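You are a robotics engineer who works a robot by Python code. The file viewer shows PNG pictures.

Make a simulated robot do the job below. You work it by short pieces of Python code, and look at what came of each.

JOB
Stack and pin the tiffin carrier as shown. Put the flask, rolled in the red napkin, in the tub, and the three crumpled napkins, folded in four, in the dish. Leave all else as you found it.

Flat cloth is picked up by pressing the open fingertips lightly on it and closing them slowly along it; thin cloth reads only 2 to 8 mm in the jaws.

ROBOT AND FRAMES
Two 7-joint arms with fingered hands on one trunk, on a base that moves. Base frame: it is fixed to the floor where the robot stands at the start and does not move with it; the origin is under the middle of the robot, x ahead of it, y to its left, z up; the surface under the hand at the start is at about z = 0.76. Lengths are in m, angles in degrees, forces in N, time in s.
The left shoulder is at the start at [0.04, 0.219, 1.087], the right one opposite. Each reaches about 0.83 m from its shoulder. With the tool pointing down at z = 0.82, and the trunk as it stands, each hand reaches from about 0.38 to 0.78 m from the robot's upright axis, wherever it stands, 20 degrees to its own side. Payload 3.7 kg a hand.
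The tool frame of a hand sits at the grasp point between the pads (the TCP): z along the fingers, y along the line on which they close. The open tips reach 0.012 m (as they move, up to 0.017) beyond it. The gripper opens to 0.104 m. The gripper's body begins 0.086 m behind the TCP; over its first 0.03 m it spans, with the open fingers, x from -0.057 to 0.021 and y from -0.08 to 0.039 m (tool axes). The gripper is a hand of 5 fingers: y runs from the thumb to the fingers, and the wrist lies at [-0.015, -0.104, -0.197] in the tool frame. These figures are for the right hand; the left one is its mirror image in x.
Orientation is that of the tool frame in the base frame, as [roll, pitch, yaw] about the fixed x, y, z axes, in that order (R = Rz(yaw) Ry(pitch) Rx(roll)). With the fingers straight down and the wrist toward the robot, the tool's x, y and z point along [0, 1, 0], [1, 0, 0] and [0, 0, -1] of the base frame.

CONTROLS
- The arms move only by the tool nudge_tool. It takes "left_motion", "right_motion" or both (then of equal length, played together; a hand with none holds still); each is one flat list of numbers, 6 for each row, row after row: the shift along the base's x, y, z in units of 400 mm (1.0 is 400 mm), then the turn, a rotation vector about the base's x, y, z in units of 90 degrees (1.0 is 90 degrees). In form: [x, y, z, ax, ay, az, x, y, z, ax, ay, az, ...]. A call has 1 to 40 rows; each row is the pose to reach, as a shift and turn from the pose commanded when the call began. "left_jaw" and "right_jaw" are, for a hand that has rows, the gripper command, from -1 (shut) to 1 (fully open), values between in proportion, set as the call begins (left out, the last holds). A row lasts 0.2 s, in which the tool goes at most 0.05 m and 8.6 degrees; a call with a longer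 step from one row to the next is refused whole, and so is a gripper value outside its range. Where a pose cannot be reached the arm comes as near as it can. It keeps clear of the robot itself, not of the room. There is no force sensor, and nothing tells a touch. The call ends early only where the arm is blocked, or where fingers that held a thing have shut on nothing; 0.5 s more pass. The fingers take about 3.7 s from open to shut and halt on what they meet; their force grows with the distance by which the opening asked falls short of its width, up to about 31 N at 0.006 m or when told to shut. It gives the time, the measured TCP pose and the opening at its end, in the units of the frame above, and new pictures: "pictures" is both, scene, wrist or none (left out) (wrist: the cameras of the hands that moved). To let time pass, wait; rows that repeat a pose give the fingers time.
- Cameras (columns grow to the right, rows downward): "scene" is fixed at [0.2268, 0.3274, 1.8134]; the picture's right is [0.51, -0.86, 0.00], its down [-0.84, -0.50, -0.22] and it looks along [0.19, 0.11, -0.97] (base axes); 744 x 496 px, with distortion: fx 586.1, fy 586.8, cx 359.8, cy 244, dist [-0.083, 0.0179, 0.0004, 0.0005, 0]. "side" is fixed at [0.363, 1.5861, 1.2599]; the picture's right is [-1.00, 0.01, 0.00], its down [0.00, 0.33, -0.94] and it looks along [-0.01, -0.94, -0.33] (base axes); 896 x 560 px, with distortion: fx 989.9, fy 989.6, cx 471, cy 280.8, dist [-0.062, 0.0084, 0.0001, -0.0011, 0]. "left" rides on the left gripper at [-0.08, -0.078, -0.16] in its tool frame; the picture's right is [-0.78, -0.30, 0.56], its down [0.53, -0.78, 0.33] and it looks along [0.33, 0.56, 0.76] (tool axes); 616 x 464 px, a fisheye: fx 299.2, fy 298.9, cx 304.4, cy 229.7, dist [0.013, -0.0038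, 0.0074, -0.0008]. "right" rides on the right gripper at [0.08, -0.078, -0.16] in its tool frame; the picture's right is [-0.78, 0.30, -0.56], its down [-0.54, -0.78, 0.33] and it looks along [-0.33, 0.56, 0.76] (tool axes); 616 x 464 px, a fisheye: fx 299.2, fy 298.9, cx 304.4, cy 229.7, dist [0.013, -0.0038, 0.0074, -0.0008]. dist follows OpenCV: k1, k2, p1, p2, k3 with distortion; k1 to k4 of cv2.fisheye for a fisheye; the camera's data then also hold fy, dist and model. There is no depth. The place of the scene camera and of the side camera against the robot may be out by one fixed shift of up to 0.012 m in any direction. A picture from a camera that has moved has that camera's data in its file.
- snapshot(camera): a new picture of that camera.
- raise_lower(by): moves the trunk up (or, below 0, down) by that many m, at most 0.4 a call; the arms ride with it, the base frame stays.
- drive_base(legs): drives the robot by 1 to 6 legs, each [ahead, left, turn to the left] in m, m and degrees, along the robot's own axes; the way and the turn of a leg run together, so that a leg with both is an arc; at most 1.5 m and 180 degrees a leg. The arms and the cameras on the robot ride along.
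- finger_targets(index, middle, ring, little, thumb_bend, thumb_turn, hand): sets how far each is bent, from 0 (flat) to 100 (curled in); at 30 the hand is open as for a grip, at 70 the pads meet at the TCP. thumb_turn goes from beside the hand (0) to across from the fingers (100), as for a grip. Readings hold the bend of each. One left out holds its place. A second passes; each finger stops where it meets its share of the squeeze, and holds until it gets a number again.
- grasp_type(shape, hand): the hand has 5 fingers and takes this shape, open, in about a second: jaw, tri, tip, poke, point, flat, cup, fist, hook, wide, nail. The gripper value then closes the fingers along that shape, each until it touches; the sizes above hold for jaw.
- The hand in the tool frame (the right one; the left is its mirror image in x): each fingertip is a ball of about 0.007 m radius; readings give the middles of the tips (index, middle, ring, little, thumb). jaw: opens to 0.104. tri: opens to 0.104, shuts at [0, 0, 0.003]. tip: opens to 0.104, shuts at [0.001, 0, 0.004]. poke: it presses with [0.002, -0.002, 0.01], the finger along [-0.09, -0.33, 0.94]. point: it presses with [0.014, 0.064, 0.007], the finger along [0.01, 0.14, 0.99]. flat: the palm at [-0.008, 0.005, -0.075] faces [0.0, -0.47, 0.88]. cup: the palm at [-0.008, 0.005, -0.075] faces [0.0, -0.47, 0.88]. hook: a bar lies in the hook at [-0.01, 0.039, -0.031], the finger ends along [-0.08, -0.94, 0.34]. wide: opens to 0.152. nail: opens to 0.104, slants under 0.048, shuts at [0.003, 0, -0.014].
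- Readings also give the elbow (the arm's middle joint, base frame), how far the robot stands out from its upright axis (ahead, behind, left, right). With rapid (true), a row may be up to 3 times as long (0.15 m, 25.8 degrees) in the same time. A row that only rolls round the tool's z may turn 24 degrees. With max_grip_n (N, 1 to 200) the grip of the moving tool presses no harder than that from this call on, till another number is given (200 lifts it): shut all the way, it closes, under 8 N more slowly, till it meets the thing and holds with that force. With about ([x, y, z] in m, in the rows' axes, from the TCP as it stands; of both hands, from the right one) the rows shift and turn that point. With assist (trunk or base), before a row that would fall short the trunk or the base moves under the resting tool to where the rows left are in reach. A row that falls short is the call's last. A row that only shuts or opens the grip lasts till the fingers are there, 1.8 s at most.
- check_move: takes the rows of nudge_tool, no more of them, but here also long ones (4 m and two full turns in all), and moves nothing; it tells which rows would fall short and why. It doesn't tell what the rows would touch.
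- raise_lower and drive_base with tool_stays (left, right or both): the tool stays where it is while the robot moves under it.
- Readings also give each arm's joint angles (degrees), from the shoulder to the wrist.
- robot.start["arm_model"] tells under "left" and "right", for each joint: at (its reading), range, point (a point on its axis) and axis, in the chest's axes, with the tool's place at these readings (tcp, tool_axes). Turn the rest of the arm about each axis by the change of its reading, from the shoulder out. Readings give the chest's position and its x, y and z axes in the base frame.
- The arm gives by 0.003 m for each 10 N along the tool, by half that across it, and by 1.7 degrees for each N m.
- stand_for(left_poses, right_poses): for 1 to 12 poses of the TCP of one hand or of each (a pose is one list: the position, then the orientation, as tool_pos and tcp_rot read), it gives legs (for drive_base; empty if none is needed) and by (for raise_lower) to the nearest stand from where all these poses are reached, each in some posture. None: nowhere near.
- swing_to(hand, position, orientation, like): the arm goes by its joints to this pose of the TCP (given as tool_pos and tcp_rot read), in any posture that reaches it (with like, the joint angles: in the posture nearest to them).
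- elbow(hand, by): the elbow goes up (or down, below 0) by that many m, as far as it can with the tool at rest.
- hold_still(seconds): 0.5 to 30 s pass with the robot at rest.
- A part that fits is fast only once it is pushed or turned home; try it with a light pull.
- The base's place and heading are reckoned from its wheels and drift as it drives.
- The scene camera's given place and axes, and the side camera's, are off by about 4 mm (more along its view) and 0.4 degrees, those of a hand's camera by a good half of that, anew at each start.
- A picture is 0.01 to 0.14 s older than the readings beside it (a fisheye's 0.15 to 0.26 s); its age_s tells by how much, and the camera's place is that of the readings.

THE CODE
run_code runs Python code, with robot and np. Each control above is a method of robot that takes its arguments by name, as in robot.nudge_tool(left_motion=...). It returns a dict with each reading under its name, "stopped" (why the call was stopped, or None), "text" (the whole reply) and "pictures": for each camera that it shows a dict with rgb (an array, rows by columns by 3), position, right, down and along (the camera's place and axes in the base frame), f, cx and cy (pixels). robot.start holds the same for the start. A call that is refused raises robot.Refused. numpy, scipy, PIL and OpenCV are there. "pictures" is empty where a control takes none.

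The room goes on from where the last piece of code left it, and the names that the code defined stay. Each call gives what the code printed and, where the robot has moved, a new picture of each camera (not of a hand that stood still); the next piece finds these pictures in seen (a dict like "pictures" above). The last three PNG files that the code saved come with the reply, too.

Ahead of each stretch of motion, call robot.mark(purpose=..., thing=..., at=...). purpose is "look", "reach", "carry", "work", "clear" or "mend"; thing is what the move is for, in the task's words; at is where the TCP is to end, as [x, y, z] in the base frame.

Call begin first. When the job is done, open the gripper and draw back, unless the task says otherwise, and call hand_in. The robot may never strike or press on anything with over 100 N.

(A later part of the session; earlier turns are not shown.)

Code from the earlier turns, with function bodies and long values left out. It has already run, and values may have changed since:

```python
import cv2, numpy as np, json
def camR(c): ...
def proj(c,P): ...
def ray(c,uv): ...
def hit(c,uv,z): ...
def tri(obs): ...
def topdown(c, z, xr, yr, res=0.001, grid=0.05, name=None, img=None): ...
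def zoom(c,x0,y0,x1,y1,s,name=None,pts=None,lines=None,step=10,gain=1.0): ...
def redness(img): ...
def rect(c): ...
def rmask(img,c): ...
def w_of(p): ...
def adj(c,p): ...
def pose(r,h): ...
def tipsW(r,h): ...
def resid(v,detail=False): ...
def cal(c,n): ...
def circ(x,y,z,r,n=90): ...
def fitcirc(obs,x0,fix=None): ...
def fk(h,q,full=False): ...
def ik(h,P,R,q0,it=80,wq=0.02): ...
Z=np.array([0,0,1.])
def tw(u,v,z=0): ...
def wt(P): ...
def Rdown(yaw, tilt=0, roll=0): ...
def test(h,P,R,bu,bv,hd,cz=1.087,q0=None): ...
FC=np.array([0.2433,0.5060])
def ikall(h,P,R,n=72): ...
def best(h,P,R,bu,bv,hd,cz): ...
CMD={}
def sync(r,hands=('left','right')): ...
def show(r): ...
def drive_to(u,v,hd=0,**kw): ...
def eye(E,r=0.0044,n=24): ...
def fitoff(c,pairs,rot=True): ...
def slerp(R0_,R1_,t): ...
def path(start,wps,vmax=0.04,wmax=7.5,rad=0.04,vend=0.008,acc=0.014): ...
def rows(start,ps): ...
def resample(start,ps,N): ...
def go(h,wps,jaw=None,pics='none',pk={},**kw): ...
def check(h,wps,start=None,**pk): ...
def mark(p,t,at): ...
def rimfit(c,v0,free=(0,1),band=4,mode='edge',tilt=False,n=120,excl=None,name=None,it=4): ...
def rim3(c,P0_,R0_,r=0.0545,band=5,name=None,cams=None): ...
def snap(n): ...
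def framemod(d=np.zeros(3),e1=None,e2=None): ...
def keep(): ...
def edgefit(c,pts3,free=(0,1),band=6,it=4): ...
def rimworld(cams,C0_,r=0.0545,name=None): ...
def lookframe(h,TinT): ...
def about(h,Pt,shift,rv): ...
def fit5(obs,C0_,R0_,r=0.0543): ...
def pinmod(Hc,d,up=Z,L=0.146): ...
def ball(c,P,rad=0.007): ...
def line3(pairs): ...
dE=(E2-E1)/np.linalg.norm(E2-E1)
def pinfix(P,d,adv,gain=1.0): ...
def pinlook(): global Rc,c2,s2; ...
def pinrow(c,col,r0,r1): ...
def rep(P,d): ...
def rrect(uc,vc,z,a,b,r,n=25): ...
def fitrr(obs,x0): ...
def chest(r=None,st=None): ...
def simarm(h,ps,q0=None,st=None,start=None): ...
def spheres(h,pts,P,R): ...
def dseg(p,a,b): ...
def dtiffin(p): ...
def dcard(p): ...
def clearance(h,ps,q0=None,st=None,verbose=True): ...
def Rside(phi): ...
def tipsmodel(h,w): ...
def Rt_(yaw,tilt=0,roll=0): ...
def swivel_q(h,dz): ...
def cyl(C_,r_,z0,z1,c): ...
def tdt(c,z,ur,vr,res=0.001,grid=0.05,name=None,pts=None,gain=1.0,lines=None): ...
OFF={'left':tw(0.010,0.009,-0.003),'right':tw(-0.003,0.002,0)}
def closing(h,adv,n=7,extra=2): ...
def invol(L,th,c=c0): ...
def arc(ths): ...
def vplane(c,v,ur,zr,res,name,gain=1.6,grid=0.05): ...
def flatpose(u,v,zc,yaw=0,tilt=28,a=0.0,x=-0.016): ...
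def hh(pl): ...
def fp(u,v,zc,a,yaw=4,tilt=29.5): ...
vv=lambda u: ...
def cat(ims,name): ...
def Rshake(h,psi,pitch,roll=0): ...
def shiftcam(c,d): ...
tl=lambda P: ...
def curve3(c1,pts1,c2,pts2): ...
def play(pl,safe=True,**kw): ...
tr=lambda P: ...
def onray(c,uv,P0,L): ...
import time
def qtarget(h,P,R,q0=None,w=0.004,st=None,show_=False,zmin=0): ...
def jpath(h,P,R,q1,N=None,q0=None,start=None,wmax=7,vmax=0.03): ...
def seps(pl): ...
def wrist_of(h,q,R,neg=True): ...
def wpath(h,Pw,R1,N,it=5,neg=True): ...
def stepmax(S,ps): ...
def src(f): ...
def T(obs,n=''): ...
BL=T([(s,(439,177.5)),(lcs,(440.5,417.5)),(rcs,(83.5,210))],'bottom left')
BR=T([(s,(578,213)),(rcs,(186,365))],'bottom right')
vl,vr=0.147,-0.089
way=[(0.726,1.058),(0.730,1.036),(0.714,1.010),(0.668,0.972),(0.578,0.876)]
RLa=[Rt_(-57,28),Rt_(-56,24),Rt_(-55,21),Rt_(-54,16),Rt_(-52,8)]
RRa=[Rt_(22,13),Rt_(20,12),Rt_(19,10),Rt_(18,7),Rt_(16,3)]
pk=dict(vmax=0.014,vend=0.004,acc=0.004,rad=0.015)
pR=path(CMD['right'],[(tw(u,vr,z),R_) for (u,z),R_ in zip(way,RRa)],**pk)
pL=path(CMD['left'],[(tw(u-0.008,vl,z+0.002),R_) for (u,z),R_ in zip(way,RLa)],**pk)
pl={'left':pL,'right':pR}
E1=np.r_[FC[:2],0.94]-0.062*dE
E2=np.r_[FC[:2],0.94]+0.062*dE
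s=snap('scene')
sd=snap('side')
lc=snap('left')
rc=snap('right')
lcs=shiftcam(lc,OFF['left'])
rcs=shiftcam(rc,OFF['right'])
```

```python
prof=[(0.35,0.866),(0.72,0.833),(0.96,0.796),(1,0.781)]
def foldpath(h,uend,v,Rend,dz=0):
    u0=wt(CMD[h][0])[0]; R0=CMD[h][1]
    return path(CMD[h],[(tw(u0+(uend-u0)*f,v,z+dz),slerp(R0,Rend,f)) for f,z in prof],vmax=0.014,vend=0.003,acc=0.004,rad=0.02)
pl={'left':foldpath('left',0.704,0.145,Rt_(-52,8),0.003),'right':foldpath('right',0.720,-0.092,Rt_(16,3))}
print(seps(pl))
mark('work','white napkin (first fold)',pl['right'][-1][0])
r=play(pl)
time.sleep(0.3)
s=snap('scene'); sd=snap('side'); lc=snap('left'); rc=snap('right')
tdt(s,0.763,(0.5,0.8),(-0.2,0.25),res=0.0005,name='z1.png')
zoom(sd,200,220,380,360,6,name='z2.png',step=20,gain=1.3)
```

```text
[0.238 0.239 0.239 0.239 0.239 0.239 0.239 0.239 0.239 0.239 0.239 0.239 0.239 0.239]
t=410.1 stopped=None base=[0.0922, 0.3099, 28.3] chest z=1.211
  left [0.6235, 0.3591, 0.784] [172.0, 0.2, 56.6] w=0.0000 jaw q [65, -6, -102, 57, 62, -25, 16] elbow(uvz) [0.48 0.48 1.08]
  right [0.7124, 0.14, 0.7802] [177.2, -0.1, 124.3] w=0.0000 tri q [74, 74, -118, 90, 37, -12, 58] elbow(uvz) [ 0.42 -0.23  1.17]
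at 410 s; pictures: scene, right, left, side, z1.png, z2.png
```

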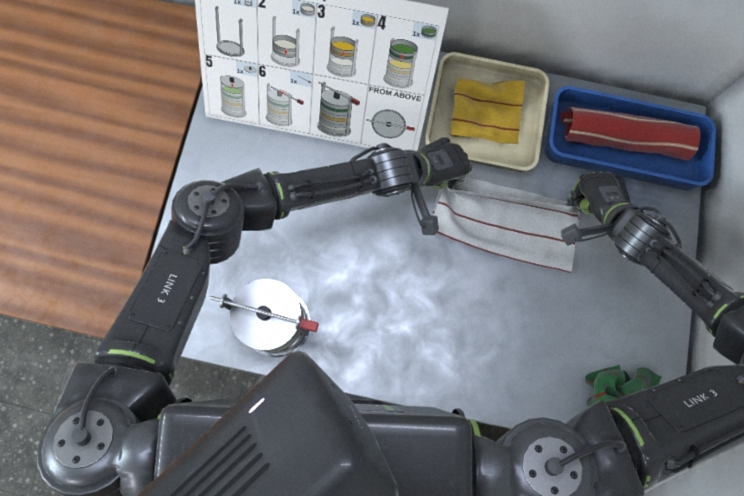

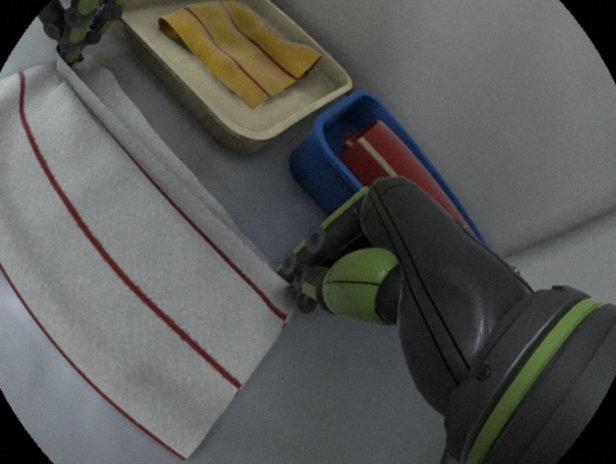

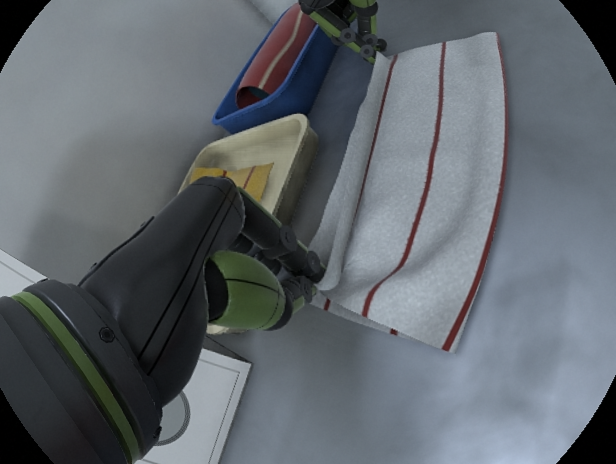

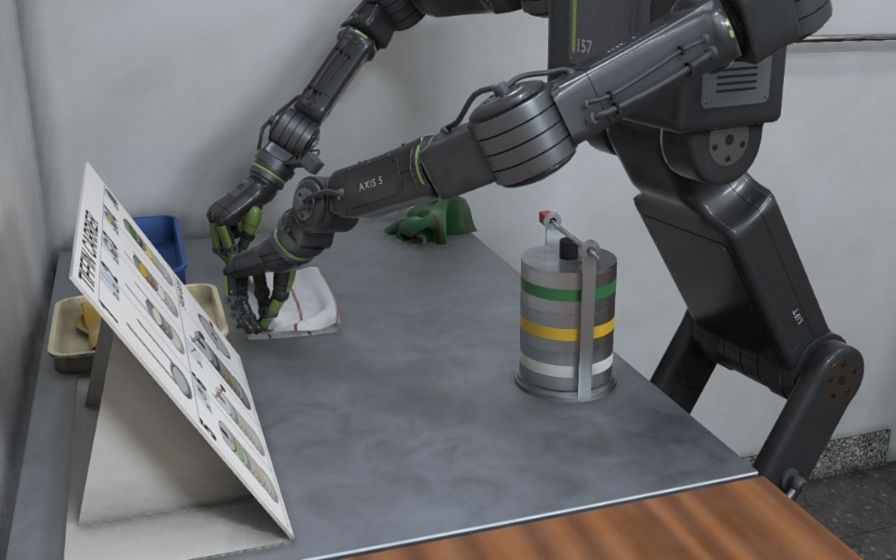

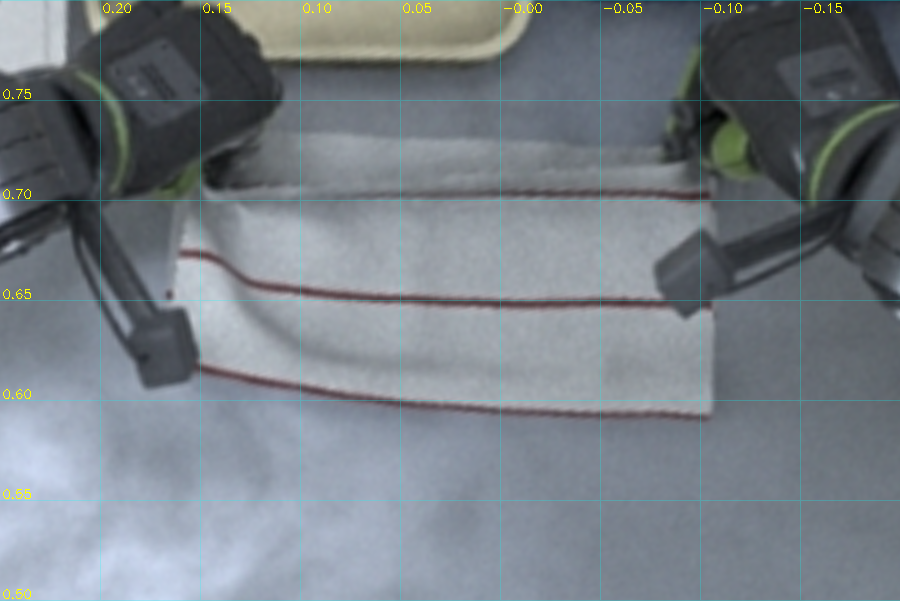

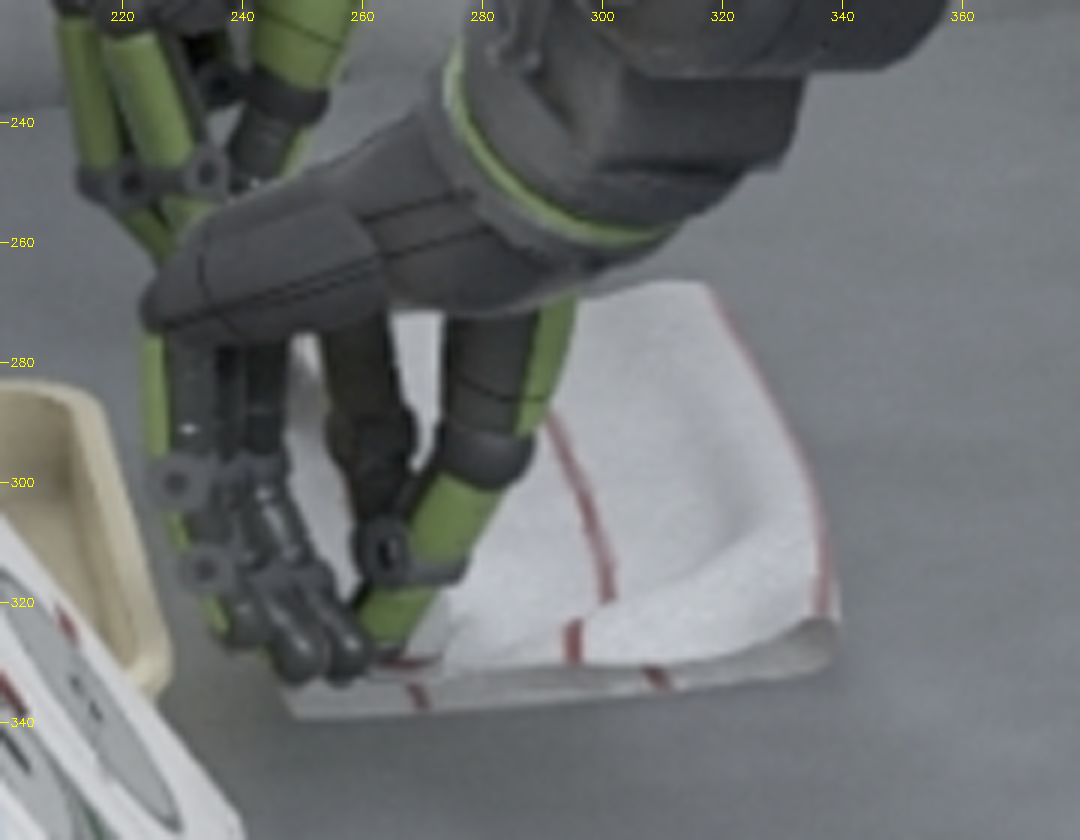

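```python
P,R=CMD['left']
r=go('left',[(P+tw(-0.006,0.001,0.004),R),(P+tw(-0.016,0.001,0.0),R)],pk=dict(vmax=0.006,vend=0.003),quiet=True)
time.sleep(0.2)
s=snap('scene'); sd=snap('side'); lc=snap('left')
tdt(s,0.763,(0.5,0.8),(-0.2,0.25),res=0.0005,name='z1.png')
zoom(sd,200,220,380,360,6,name='z2.png',step=20,gain=1.3)
zoom(lc,280,200,500,380,5,name='z3.png',step=20,gain=1.2)
```

```text
at 411 s; pictures: scene, left, side, z1.png, z2.png, z3.png
```

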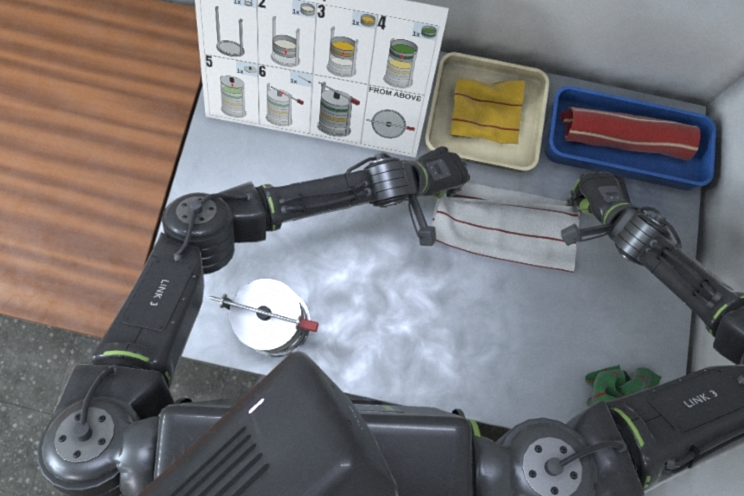

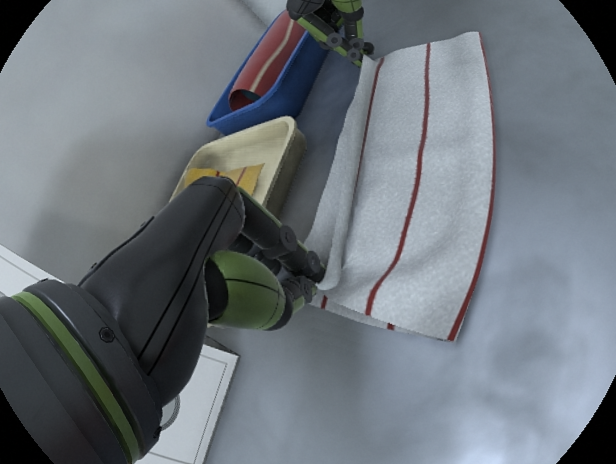

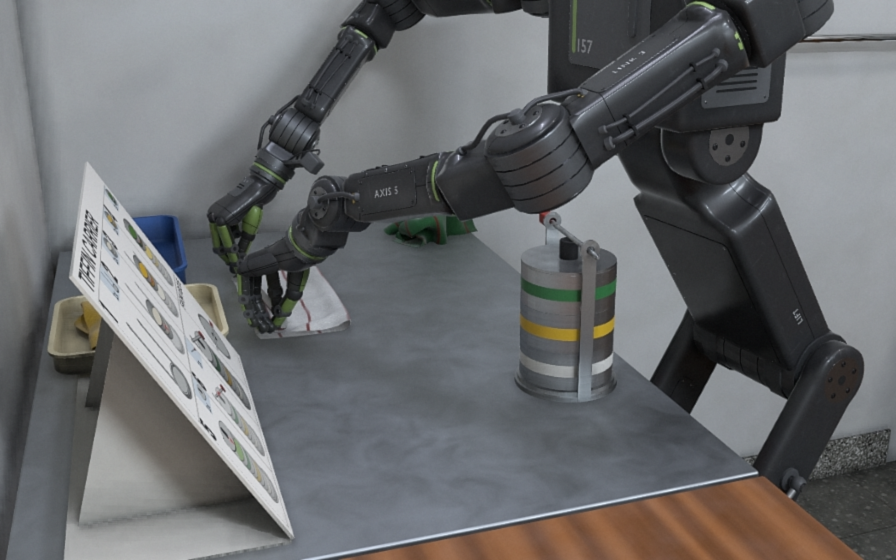

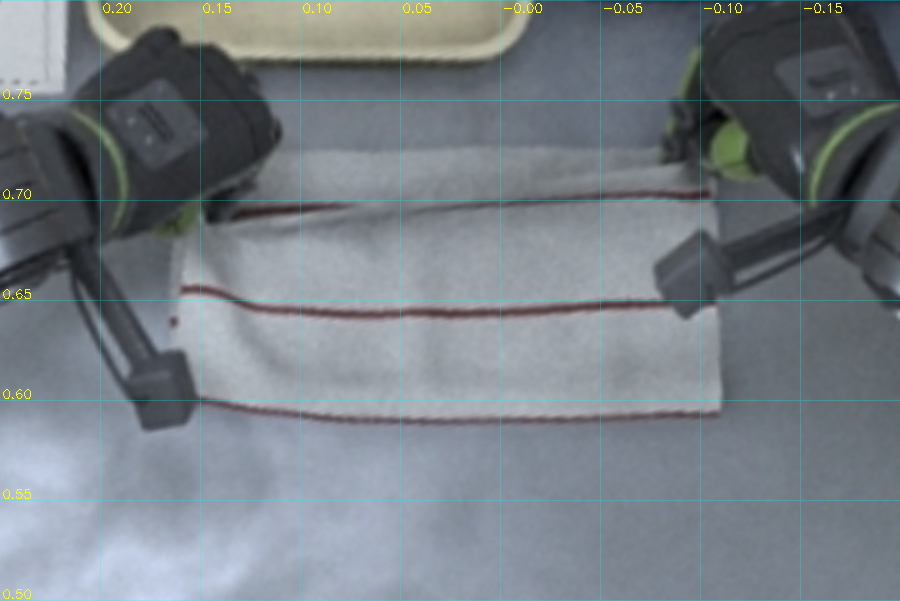

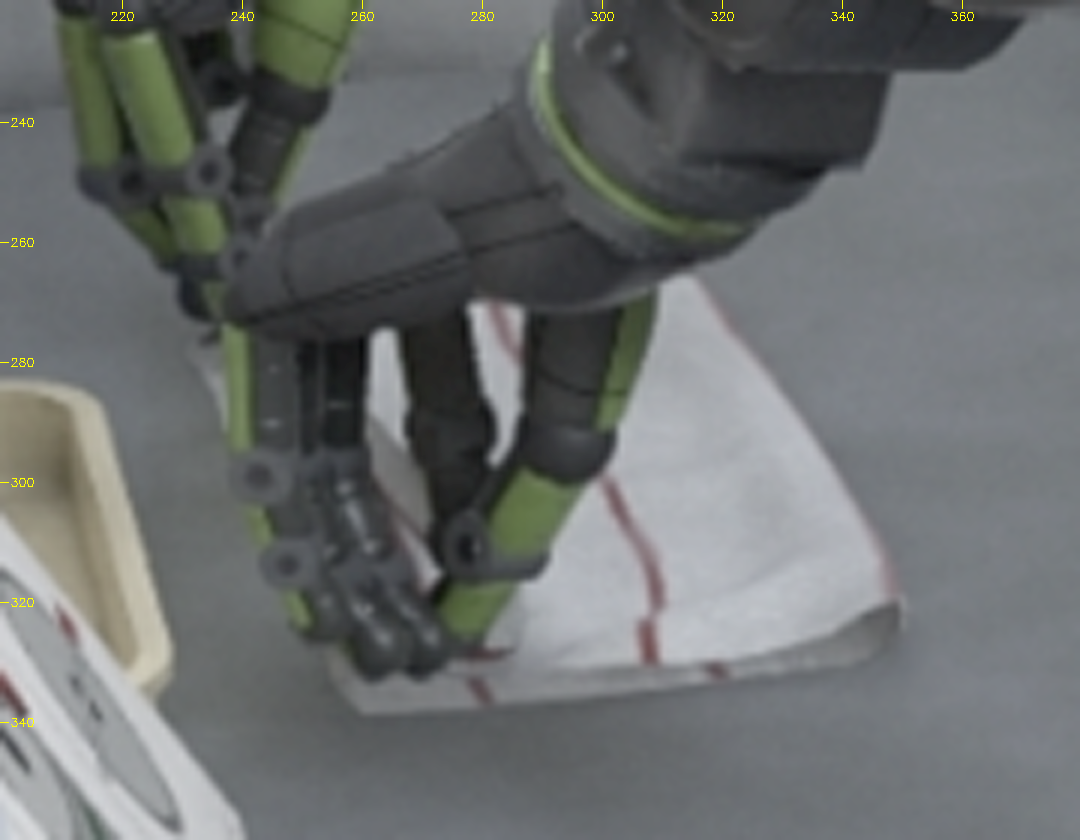

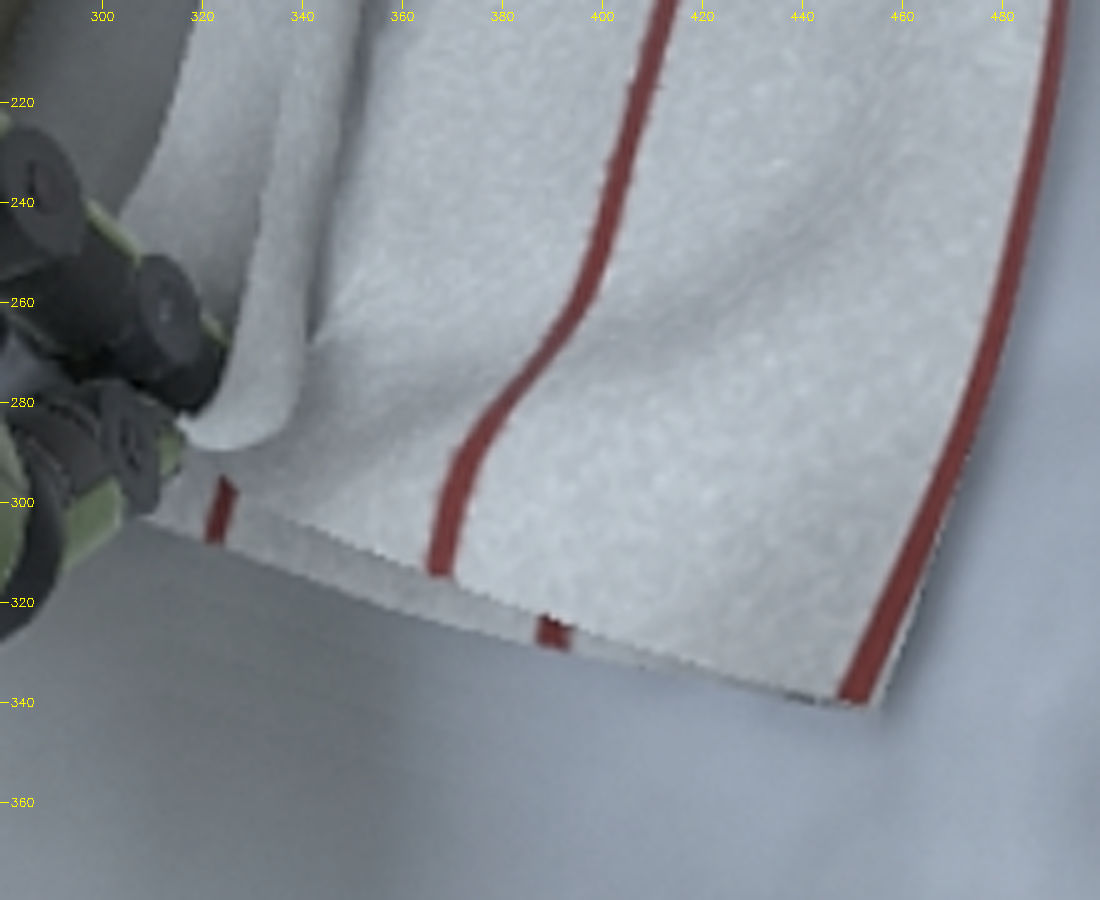

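```python
def relpath(h,du,n=5):
    P,R=CMD[h]
    return [(P+tw(du*k/n,0,0.002*k/n),R) for k in range(1,n+1)]+path((P+tw(du,0,0.002),R),[(P+tw(du+0.012,0,0.022),R),(P+tw(du+0.008,0,0.06),R)],vmax=0.016,vend=0.008)
pl={'left':relpath('left',0.016),'right':relpath('right',0.012)}
mark('clear','white napkin (let go of the folded edge)',pl['right'][-1][0])
r=play(pl,jaw={'left':0.03/0.052-1,'right':0.03/0.052-1})
time.sleep(0.3)
s=snap('scene'); sd=snap('side'); lc=snap('left'); rc=snap('right')
tdt(s,0.763,(0.5,0.8),(-0.2,0.25),res=0.0005,name='z1.png')
zoom(sd,200,220,380,360,6,name='z2.png',step=20,gain=1.3)
```

```text
t=413.9 stopped=None base=[0.0922, 0.3099, 28.3] chest z=1.211
  left [0.6304, 0.3631, 0.8435] [172.0, -0.1, 56.4] w=0.0300 jaw q [67, -3, -92, 65, 59, -35, 14] elbow(uvz) [0.48 0.5  1.09]
  right [0.7317, 0.1457, 0.8399] [177.1, -0.1, 124.3] w=0.0296 tri q [87, 77, -121, 93, 62, -19, 33] elbow(uvz) [ 0.41 -0.23  1.2 ]
at 414 s; pictures: scene, right, left, side, z1.png, z2.png
```

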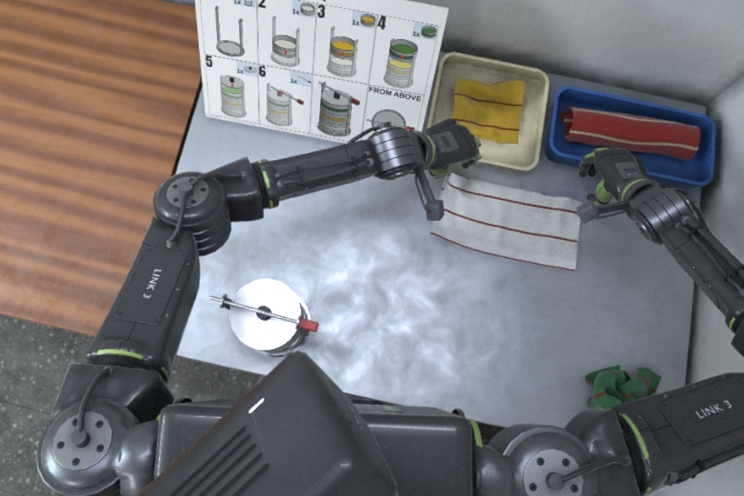

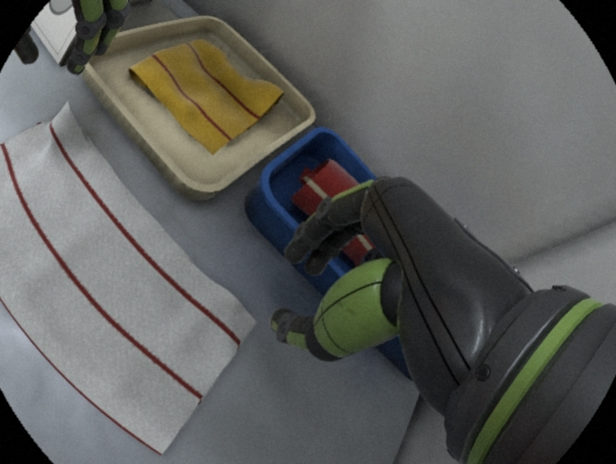

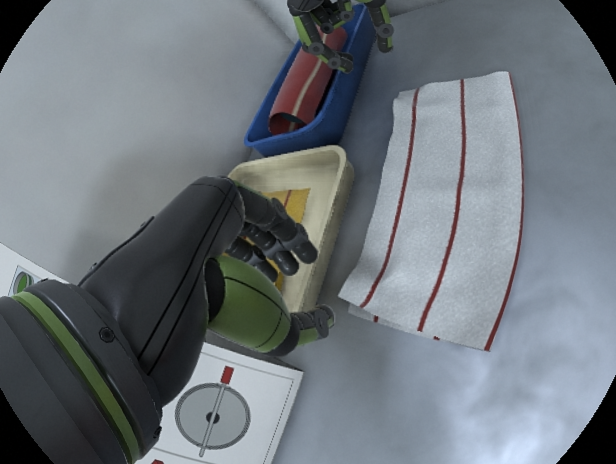

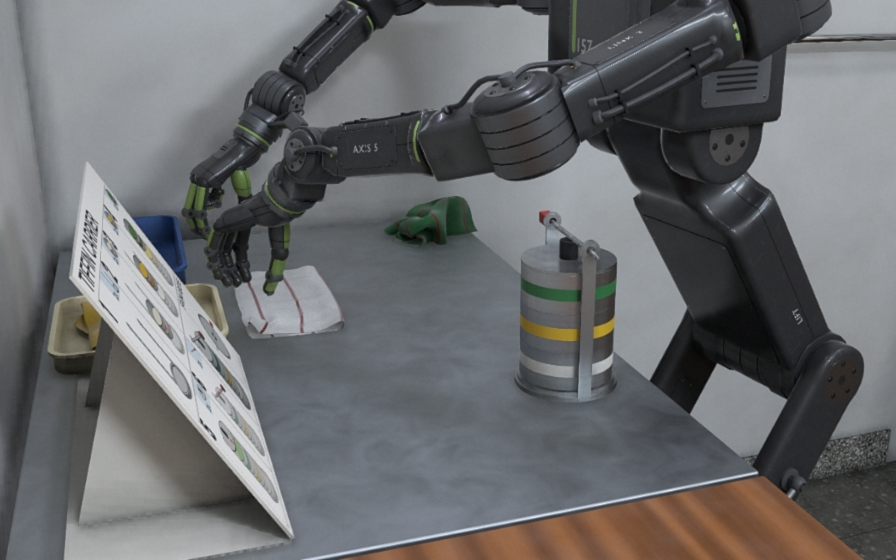

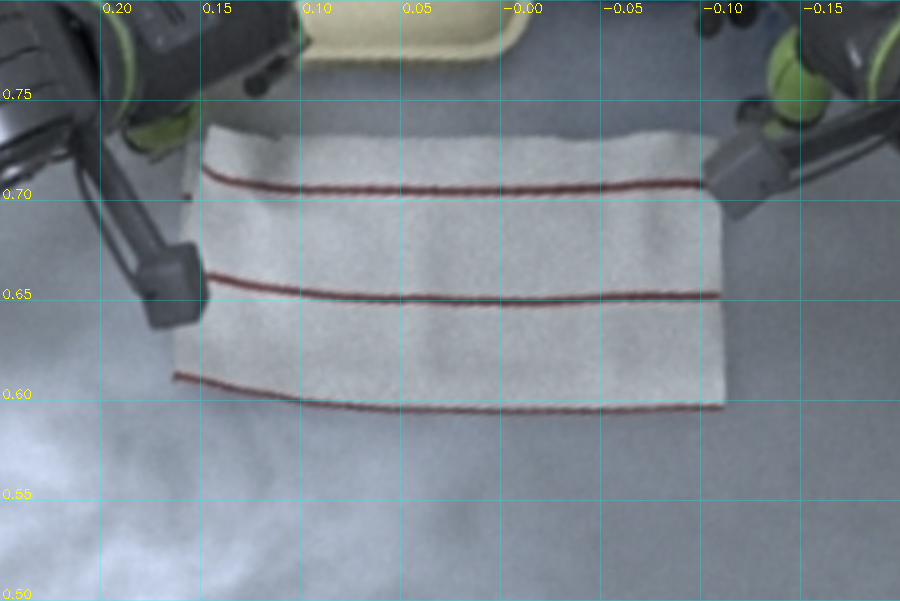

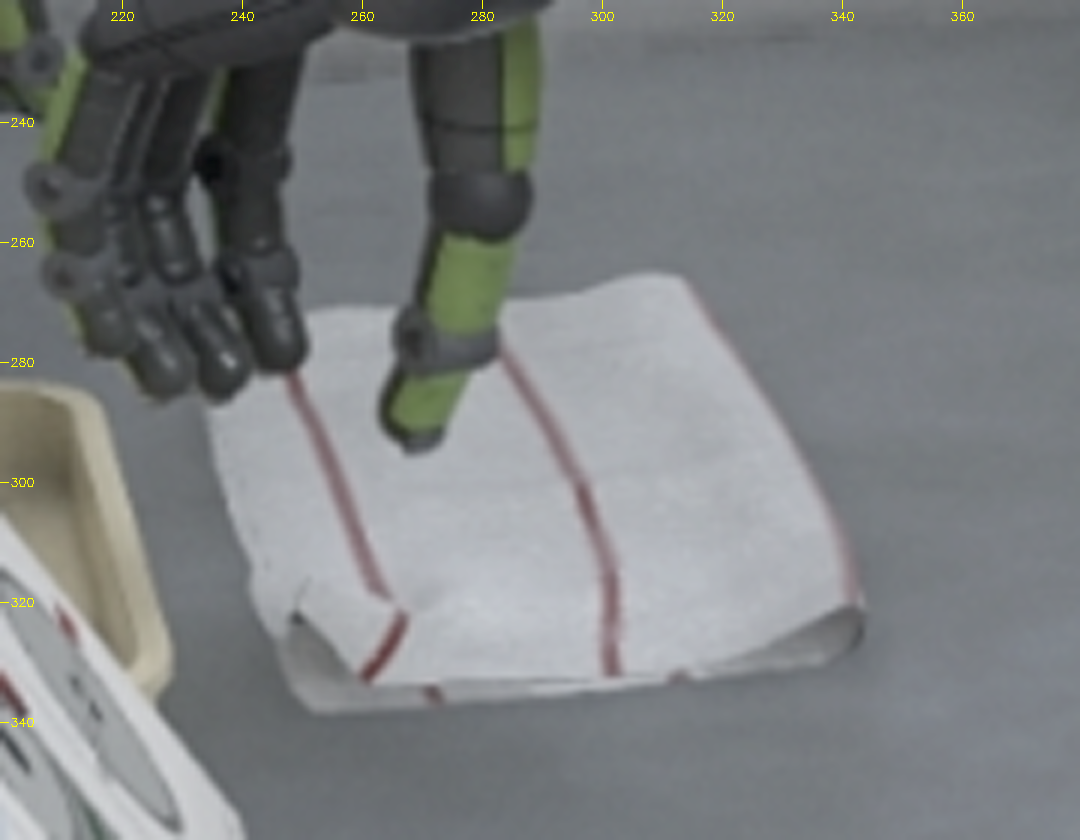

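```python
RR=Rt_(89,0.8)
Gc=tw(0.6645,0.0245,0.768)-OFF['right']*np.array([1,1,0])
pR=path(CMD['right'],[(tw(0.70,-0.04,0.845),Rt_(60,2)),(Gc+Z*0.045,RR),(Gc+Z*0.022,RR)],vmax=0.03,vend=0.004,rad=0.03)
pL=path(CMD['left'],[(tw(0.68,0.19,0.93),Rt_(-48,12)),(tw(0.59,0.31,1.06),Rt_(-35,20))],vmax=0.04,rad=0.06)
pl={'left':pL,'right':pR}
print(len(pL),len(pR),hh(pl))
for h in pl: clearance(h,pl[h])
mark('reach','white napkin (middle of the strip)',Gc)
r=play(pl,jaw={'right':0.06/0.052-1})
time.sleep(0.3)
s=snap('scene'); rc=snap('right'); rcs=shiftcam(rc,OFF['right'])
tp=np.array(tipsW(r,'right'))+OFF['right']; print([wt(p).round(4).tolist() for p in tp])
tdt(s,0.763,(0.5,0.8),(-0.2,0.25),res=0.0005,name='z1.png')
tdt(rcs,0.763,(0.5,0.8),(-0.2,0.25),res=0.0005,name='z2.png',pts=[wt(p) for p in tp],gain=1.3)
```

```text
10 12 (0.177, 'tips', 'tips', 0)
left clear {'tiffin': (0.098, 'elbow', 0), 'wall': (0.475, 'knuckle', 0), 'card': (0.08, 'knuckle', 0), 'table': (0.149, 'knuckle', 0)} ikerr 0.000 end q [75, 38, -75, 134, 41, -64, 55] elbow [0.41 0.7  1.15]
right clear {'tiffin': (0.363, 'upper', 11), 'wall': (0.047, 'elbow', 2), 'card': (0.171, 'knuckle', 11), 'table': (0.079, 'knuckle', 11)} ikerr 0.000 end q [73, 62, -109, 82, 134, -43, -89] elbow [ 0.47 -0.19  1.15]
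t=416.7 stopped=None base=[0.0923, 0.3099, 28.3] chest z=1.211
  left [0.4626, 0.4798, 1.0596] [160.2, 0.0, 73.1] w=0.0300 jaw q [75, 37, -75, 133, 41, -65, 54] elbow(uvz) [0.41 0.7  1.15]
  right [0.6267, 0.2351, 0.7894] [178.9, 0.2, -162.6] w=0.0597 tri q [69, 63, -103, 81, 132, -45, -89] elbow(uvz) [ 0.46 -0.19  1.15]
[[0.6575, 0.062, 0.7862], [0.6737, 0.0617, 0.7861], [0.6897, 0.0161, 0.8461], [0.7006, 0.015, 0.8499], [0.6633, -0.0138, 0.7855]]
at 417 s; pictures: scene, right, left, side, z1.png, z2.png
```

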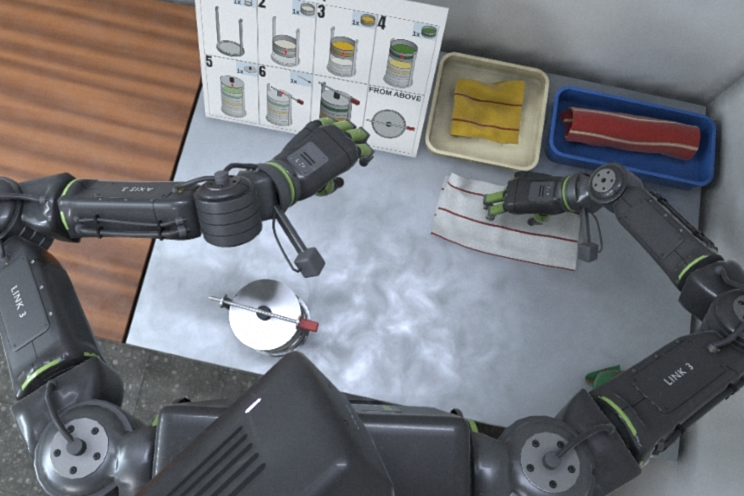

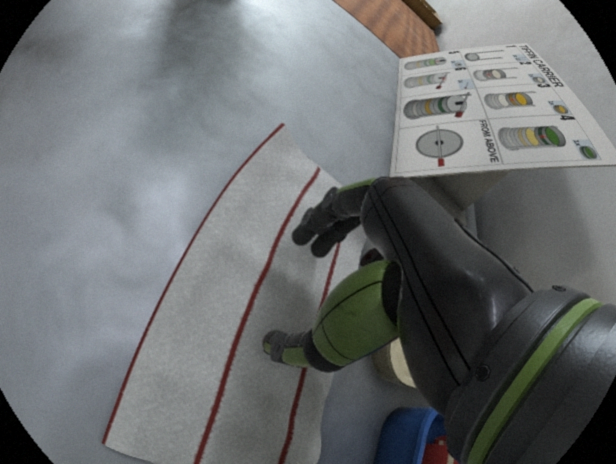

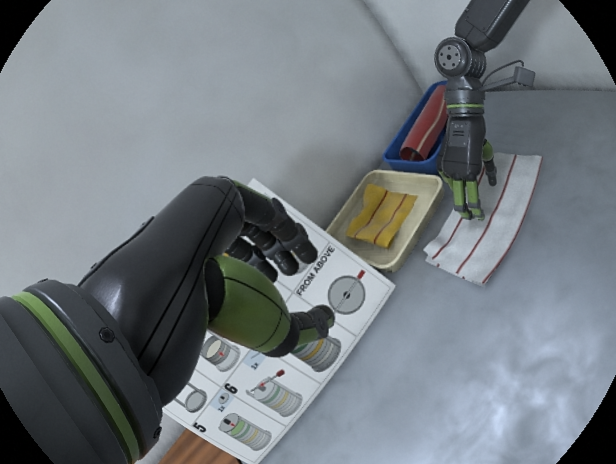

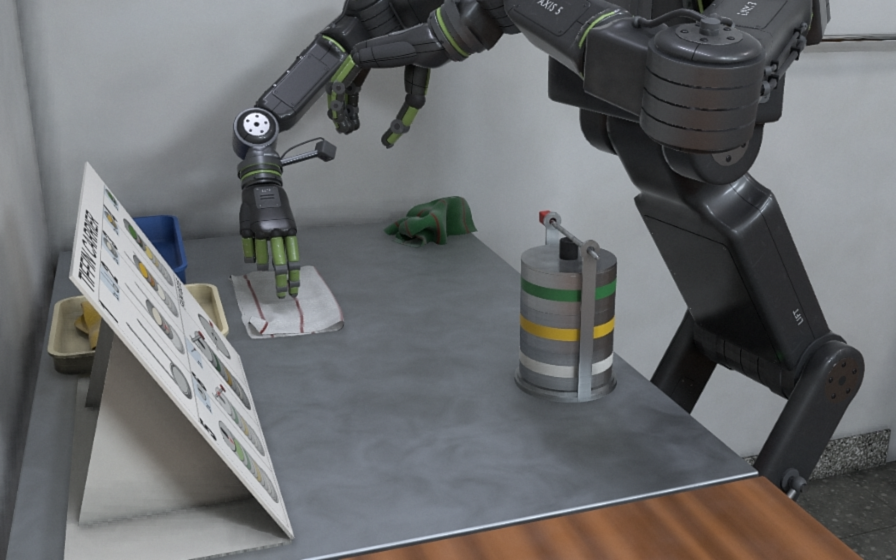

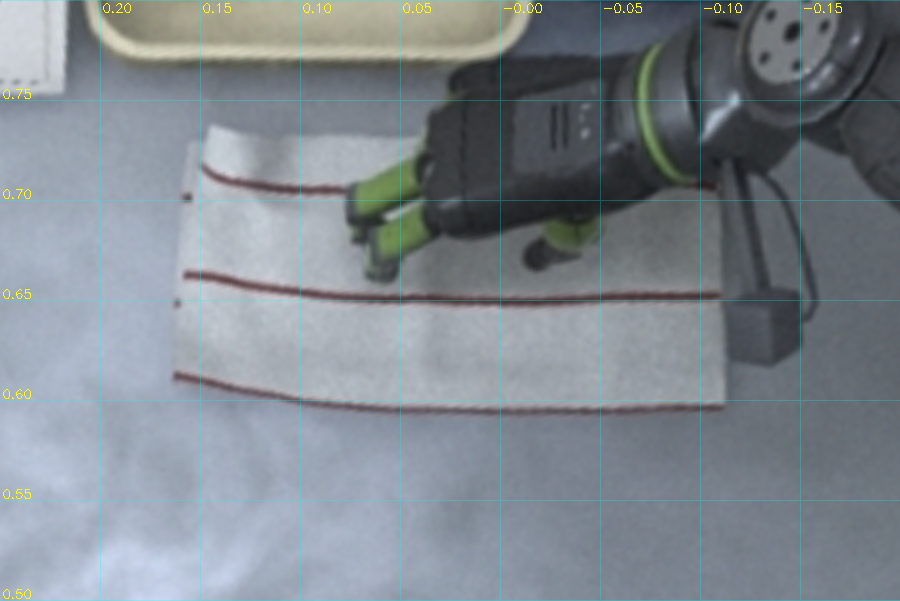

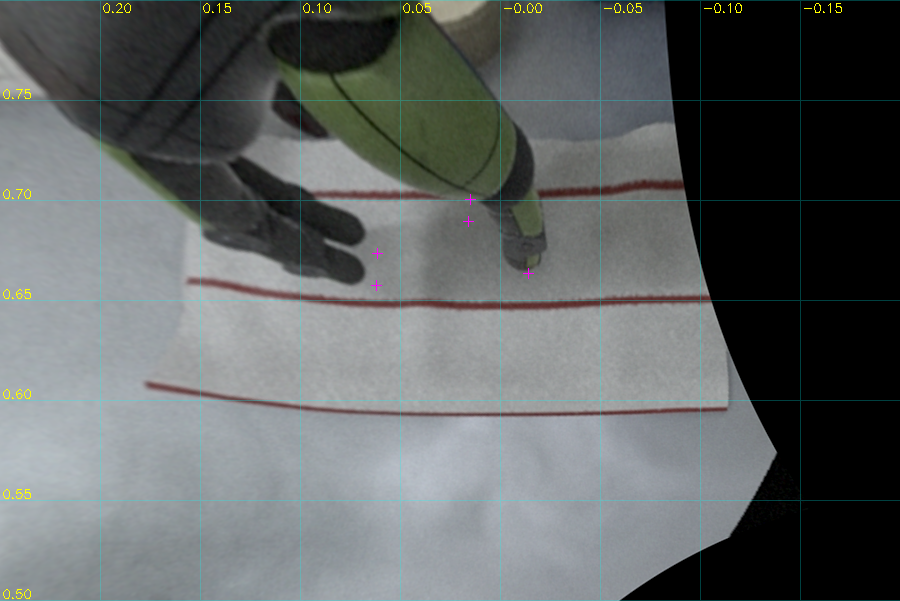

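```python
P,R=CMD['right']
r=go('right',[(Gc,R)],pk=dict(vmax=0.01,vend=0.003),quiet=True)
print('contact z',pose(r,'right')[0][2])
mark('work','white napkin (second fold)',Gc+Z*0.15)
r=play({'right':[(Gc,R)]*10},jaw={'right':-1},max_grip_n=20)
r=go('right',[(Gc+Z*0.05,R)],pk=dict(vmax=0.012,vend=0.008))
time.sleep(0.2)
s=snap('scene'); sd=snap('side'); lc=snap('left'); rc=snap('right')
zoom(sd,200,200,380,360,6,name='z2.png',step=20,gain=1.3)
zoom(lc,400,130,570,300,6,name='z3.png',step=20,gain=1.2)
```

```text
contact z 0.7723
t=422.6 stopped=None base=[0.0923, 0.3099, 28.3] chest z=1.211
  left [0.4626, 0.4804, 1.0598] [160.2, 0.0, 73.6] w=0.0300 jaw q [75, 36, -75, 133, 41, -66, 54] elbow(uvz) [0.41 0.7  1.15]
  right [0.6281, 0.2355, 0.7715] [179.1, 0.3, -162.8] w=0.0011 tri q [66, 61, -102, 78, 133, -44, -91] elbow(uvz) [ 0.46 -0.18  1.14]
t=424.1 stopped=None base=[0.0922, 0.3099, 28.3] chest z=1.210
  left [0.4629, 0.4802, 1.0597] [160.2, 0.0, 73.6] w=0.0300 jaw q [75, 36, -74, 133, 41, -66, 54] elbow(uvz) [0.41 0.7  1.15]
  right [0.6267, 0.2349, 0.8175] [179.0, 0.1, -162.7] w=0.0000 tri q [73, 66, -104, 85, 130, -47, -85] elbow(uvz) [ 0.45 -0.2   1.16]
at 425 s; pictures: scene, right, side, z2.png, z3.png
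```

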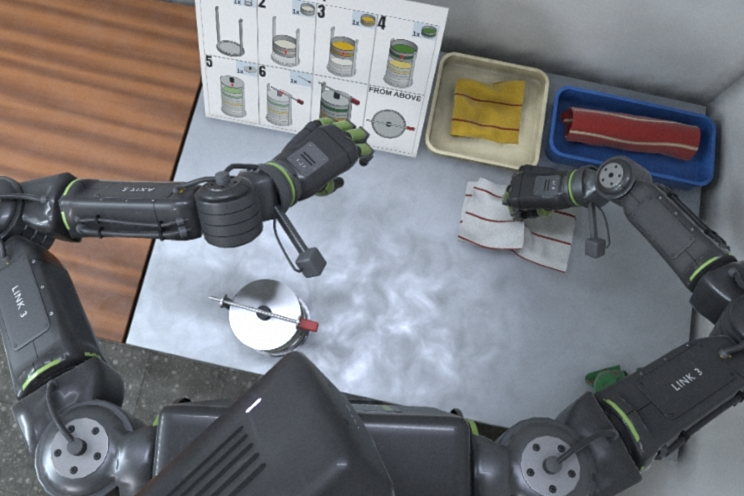

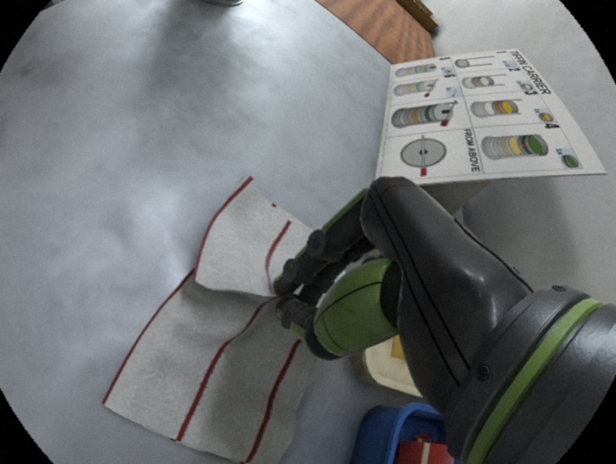

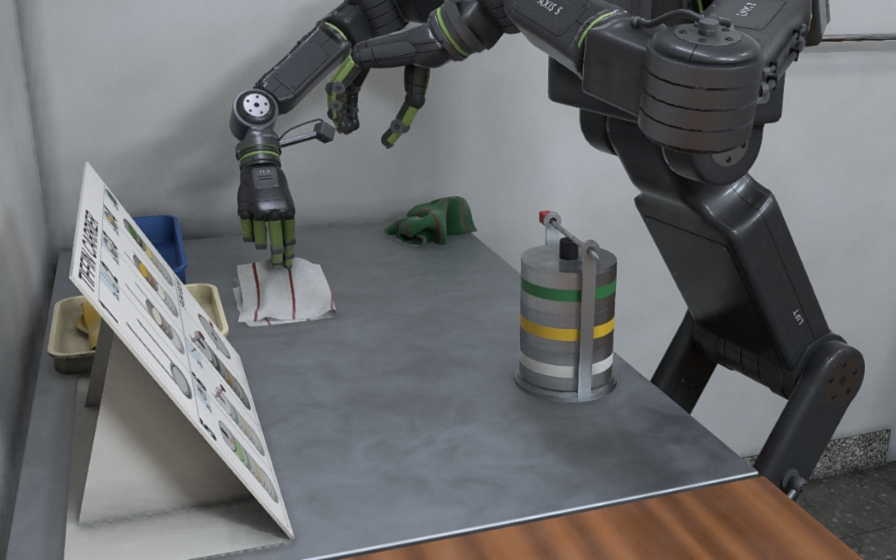

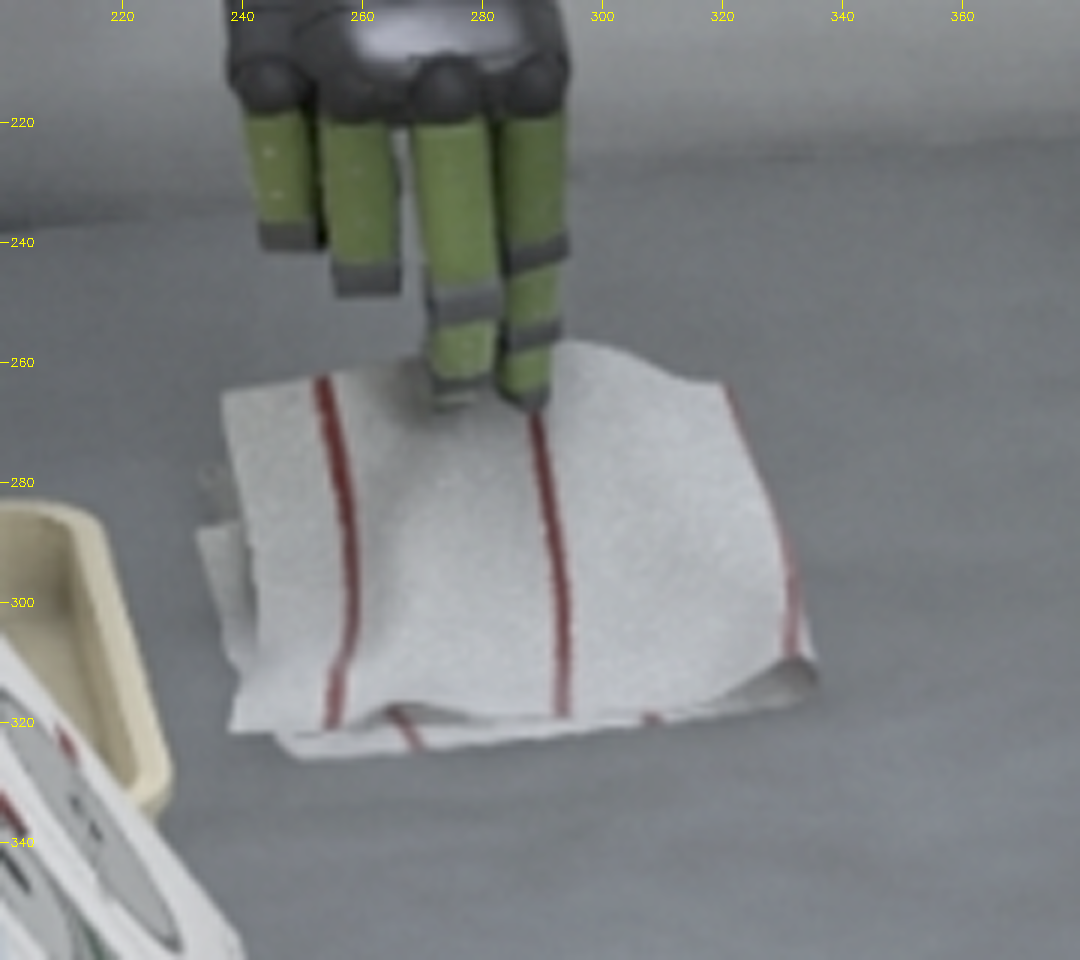

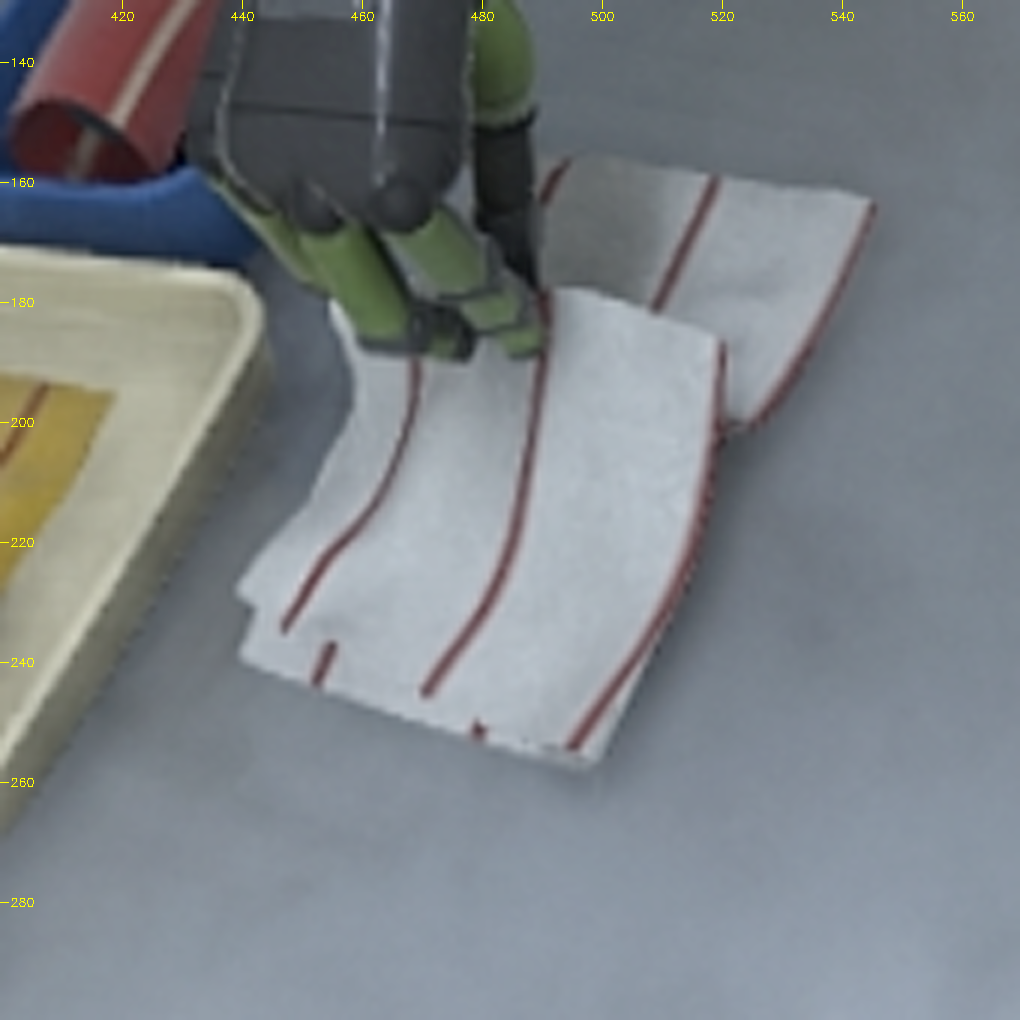

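```python
rcs=shiftcam(rc,OFF['right']); lcs=shiftcam(lc,OFF['left'])
a=tdt(s,0.763,(0.55,0.78),(-0.15,0.18),res=0.0003,grid=0.02,name='z1.png')
zoom(rc,90,160,350,464,3.5,name='z2.png',step=20,gain=1.4)
zoom(s,450,170,590,280,8,name='z3.png',step=10)
print(wt(CMD['right'][0]+OFF['right']), r['right_fingertips'])
```

```text
[0.6645 0.0245 0.818 ] [[0.0068, -0.0042, 0.0015], [-0.0108, -0.0072, 0.0001], [-0.0244, -0.0038, -0.0666], [-0.0369, -0.0052, -0.0703], [-0.0002, -0.0162, 0.0001]]
at 425 s; pictures: z1.png, z2.png, z3.png
```

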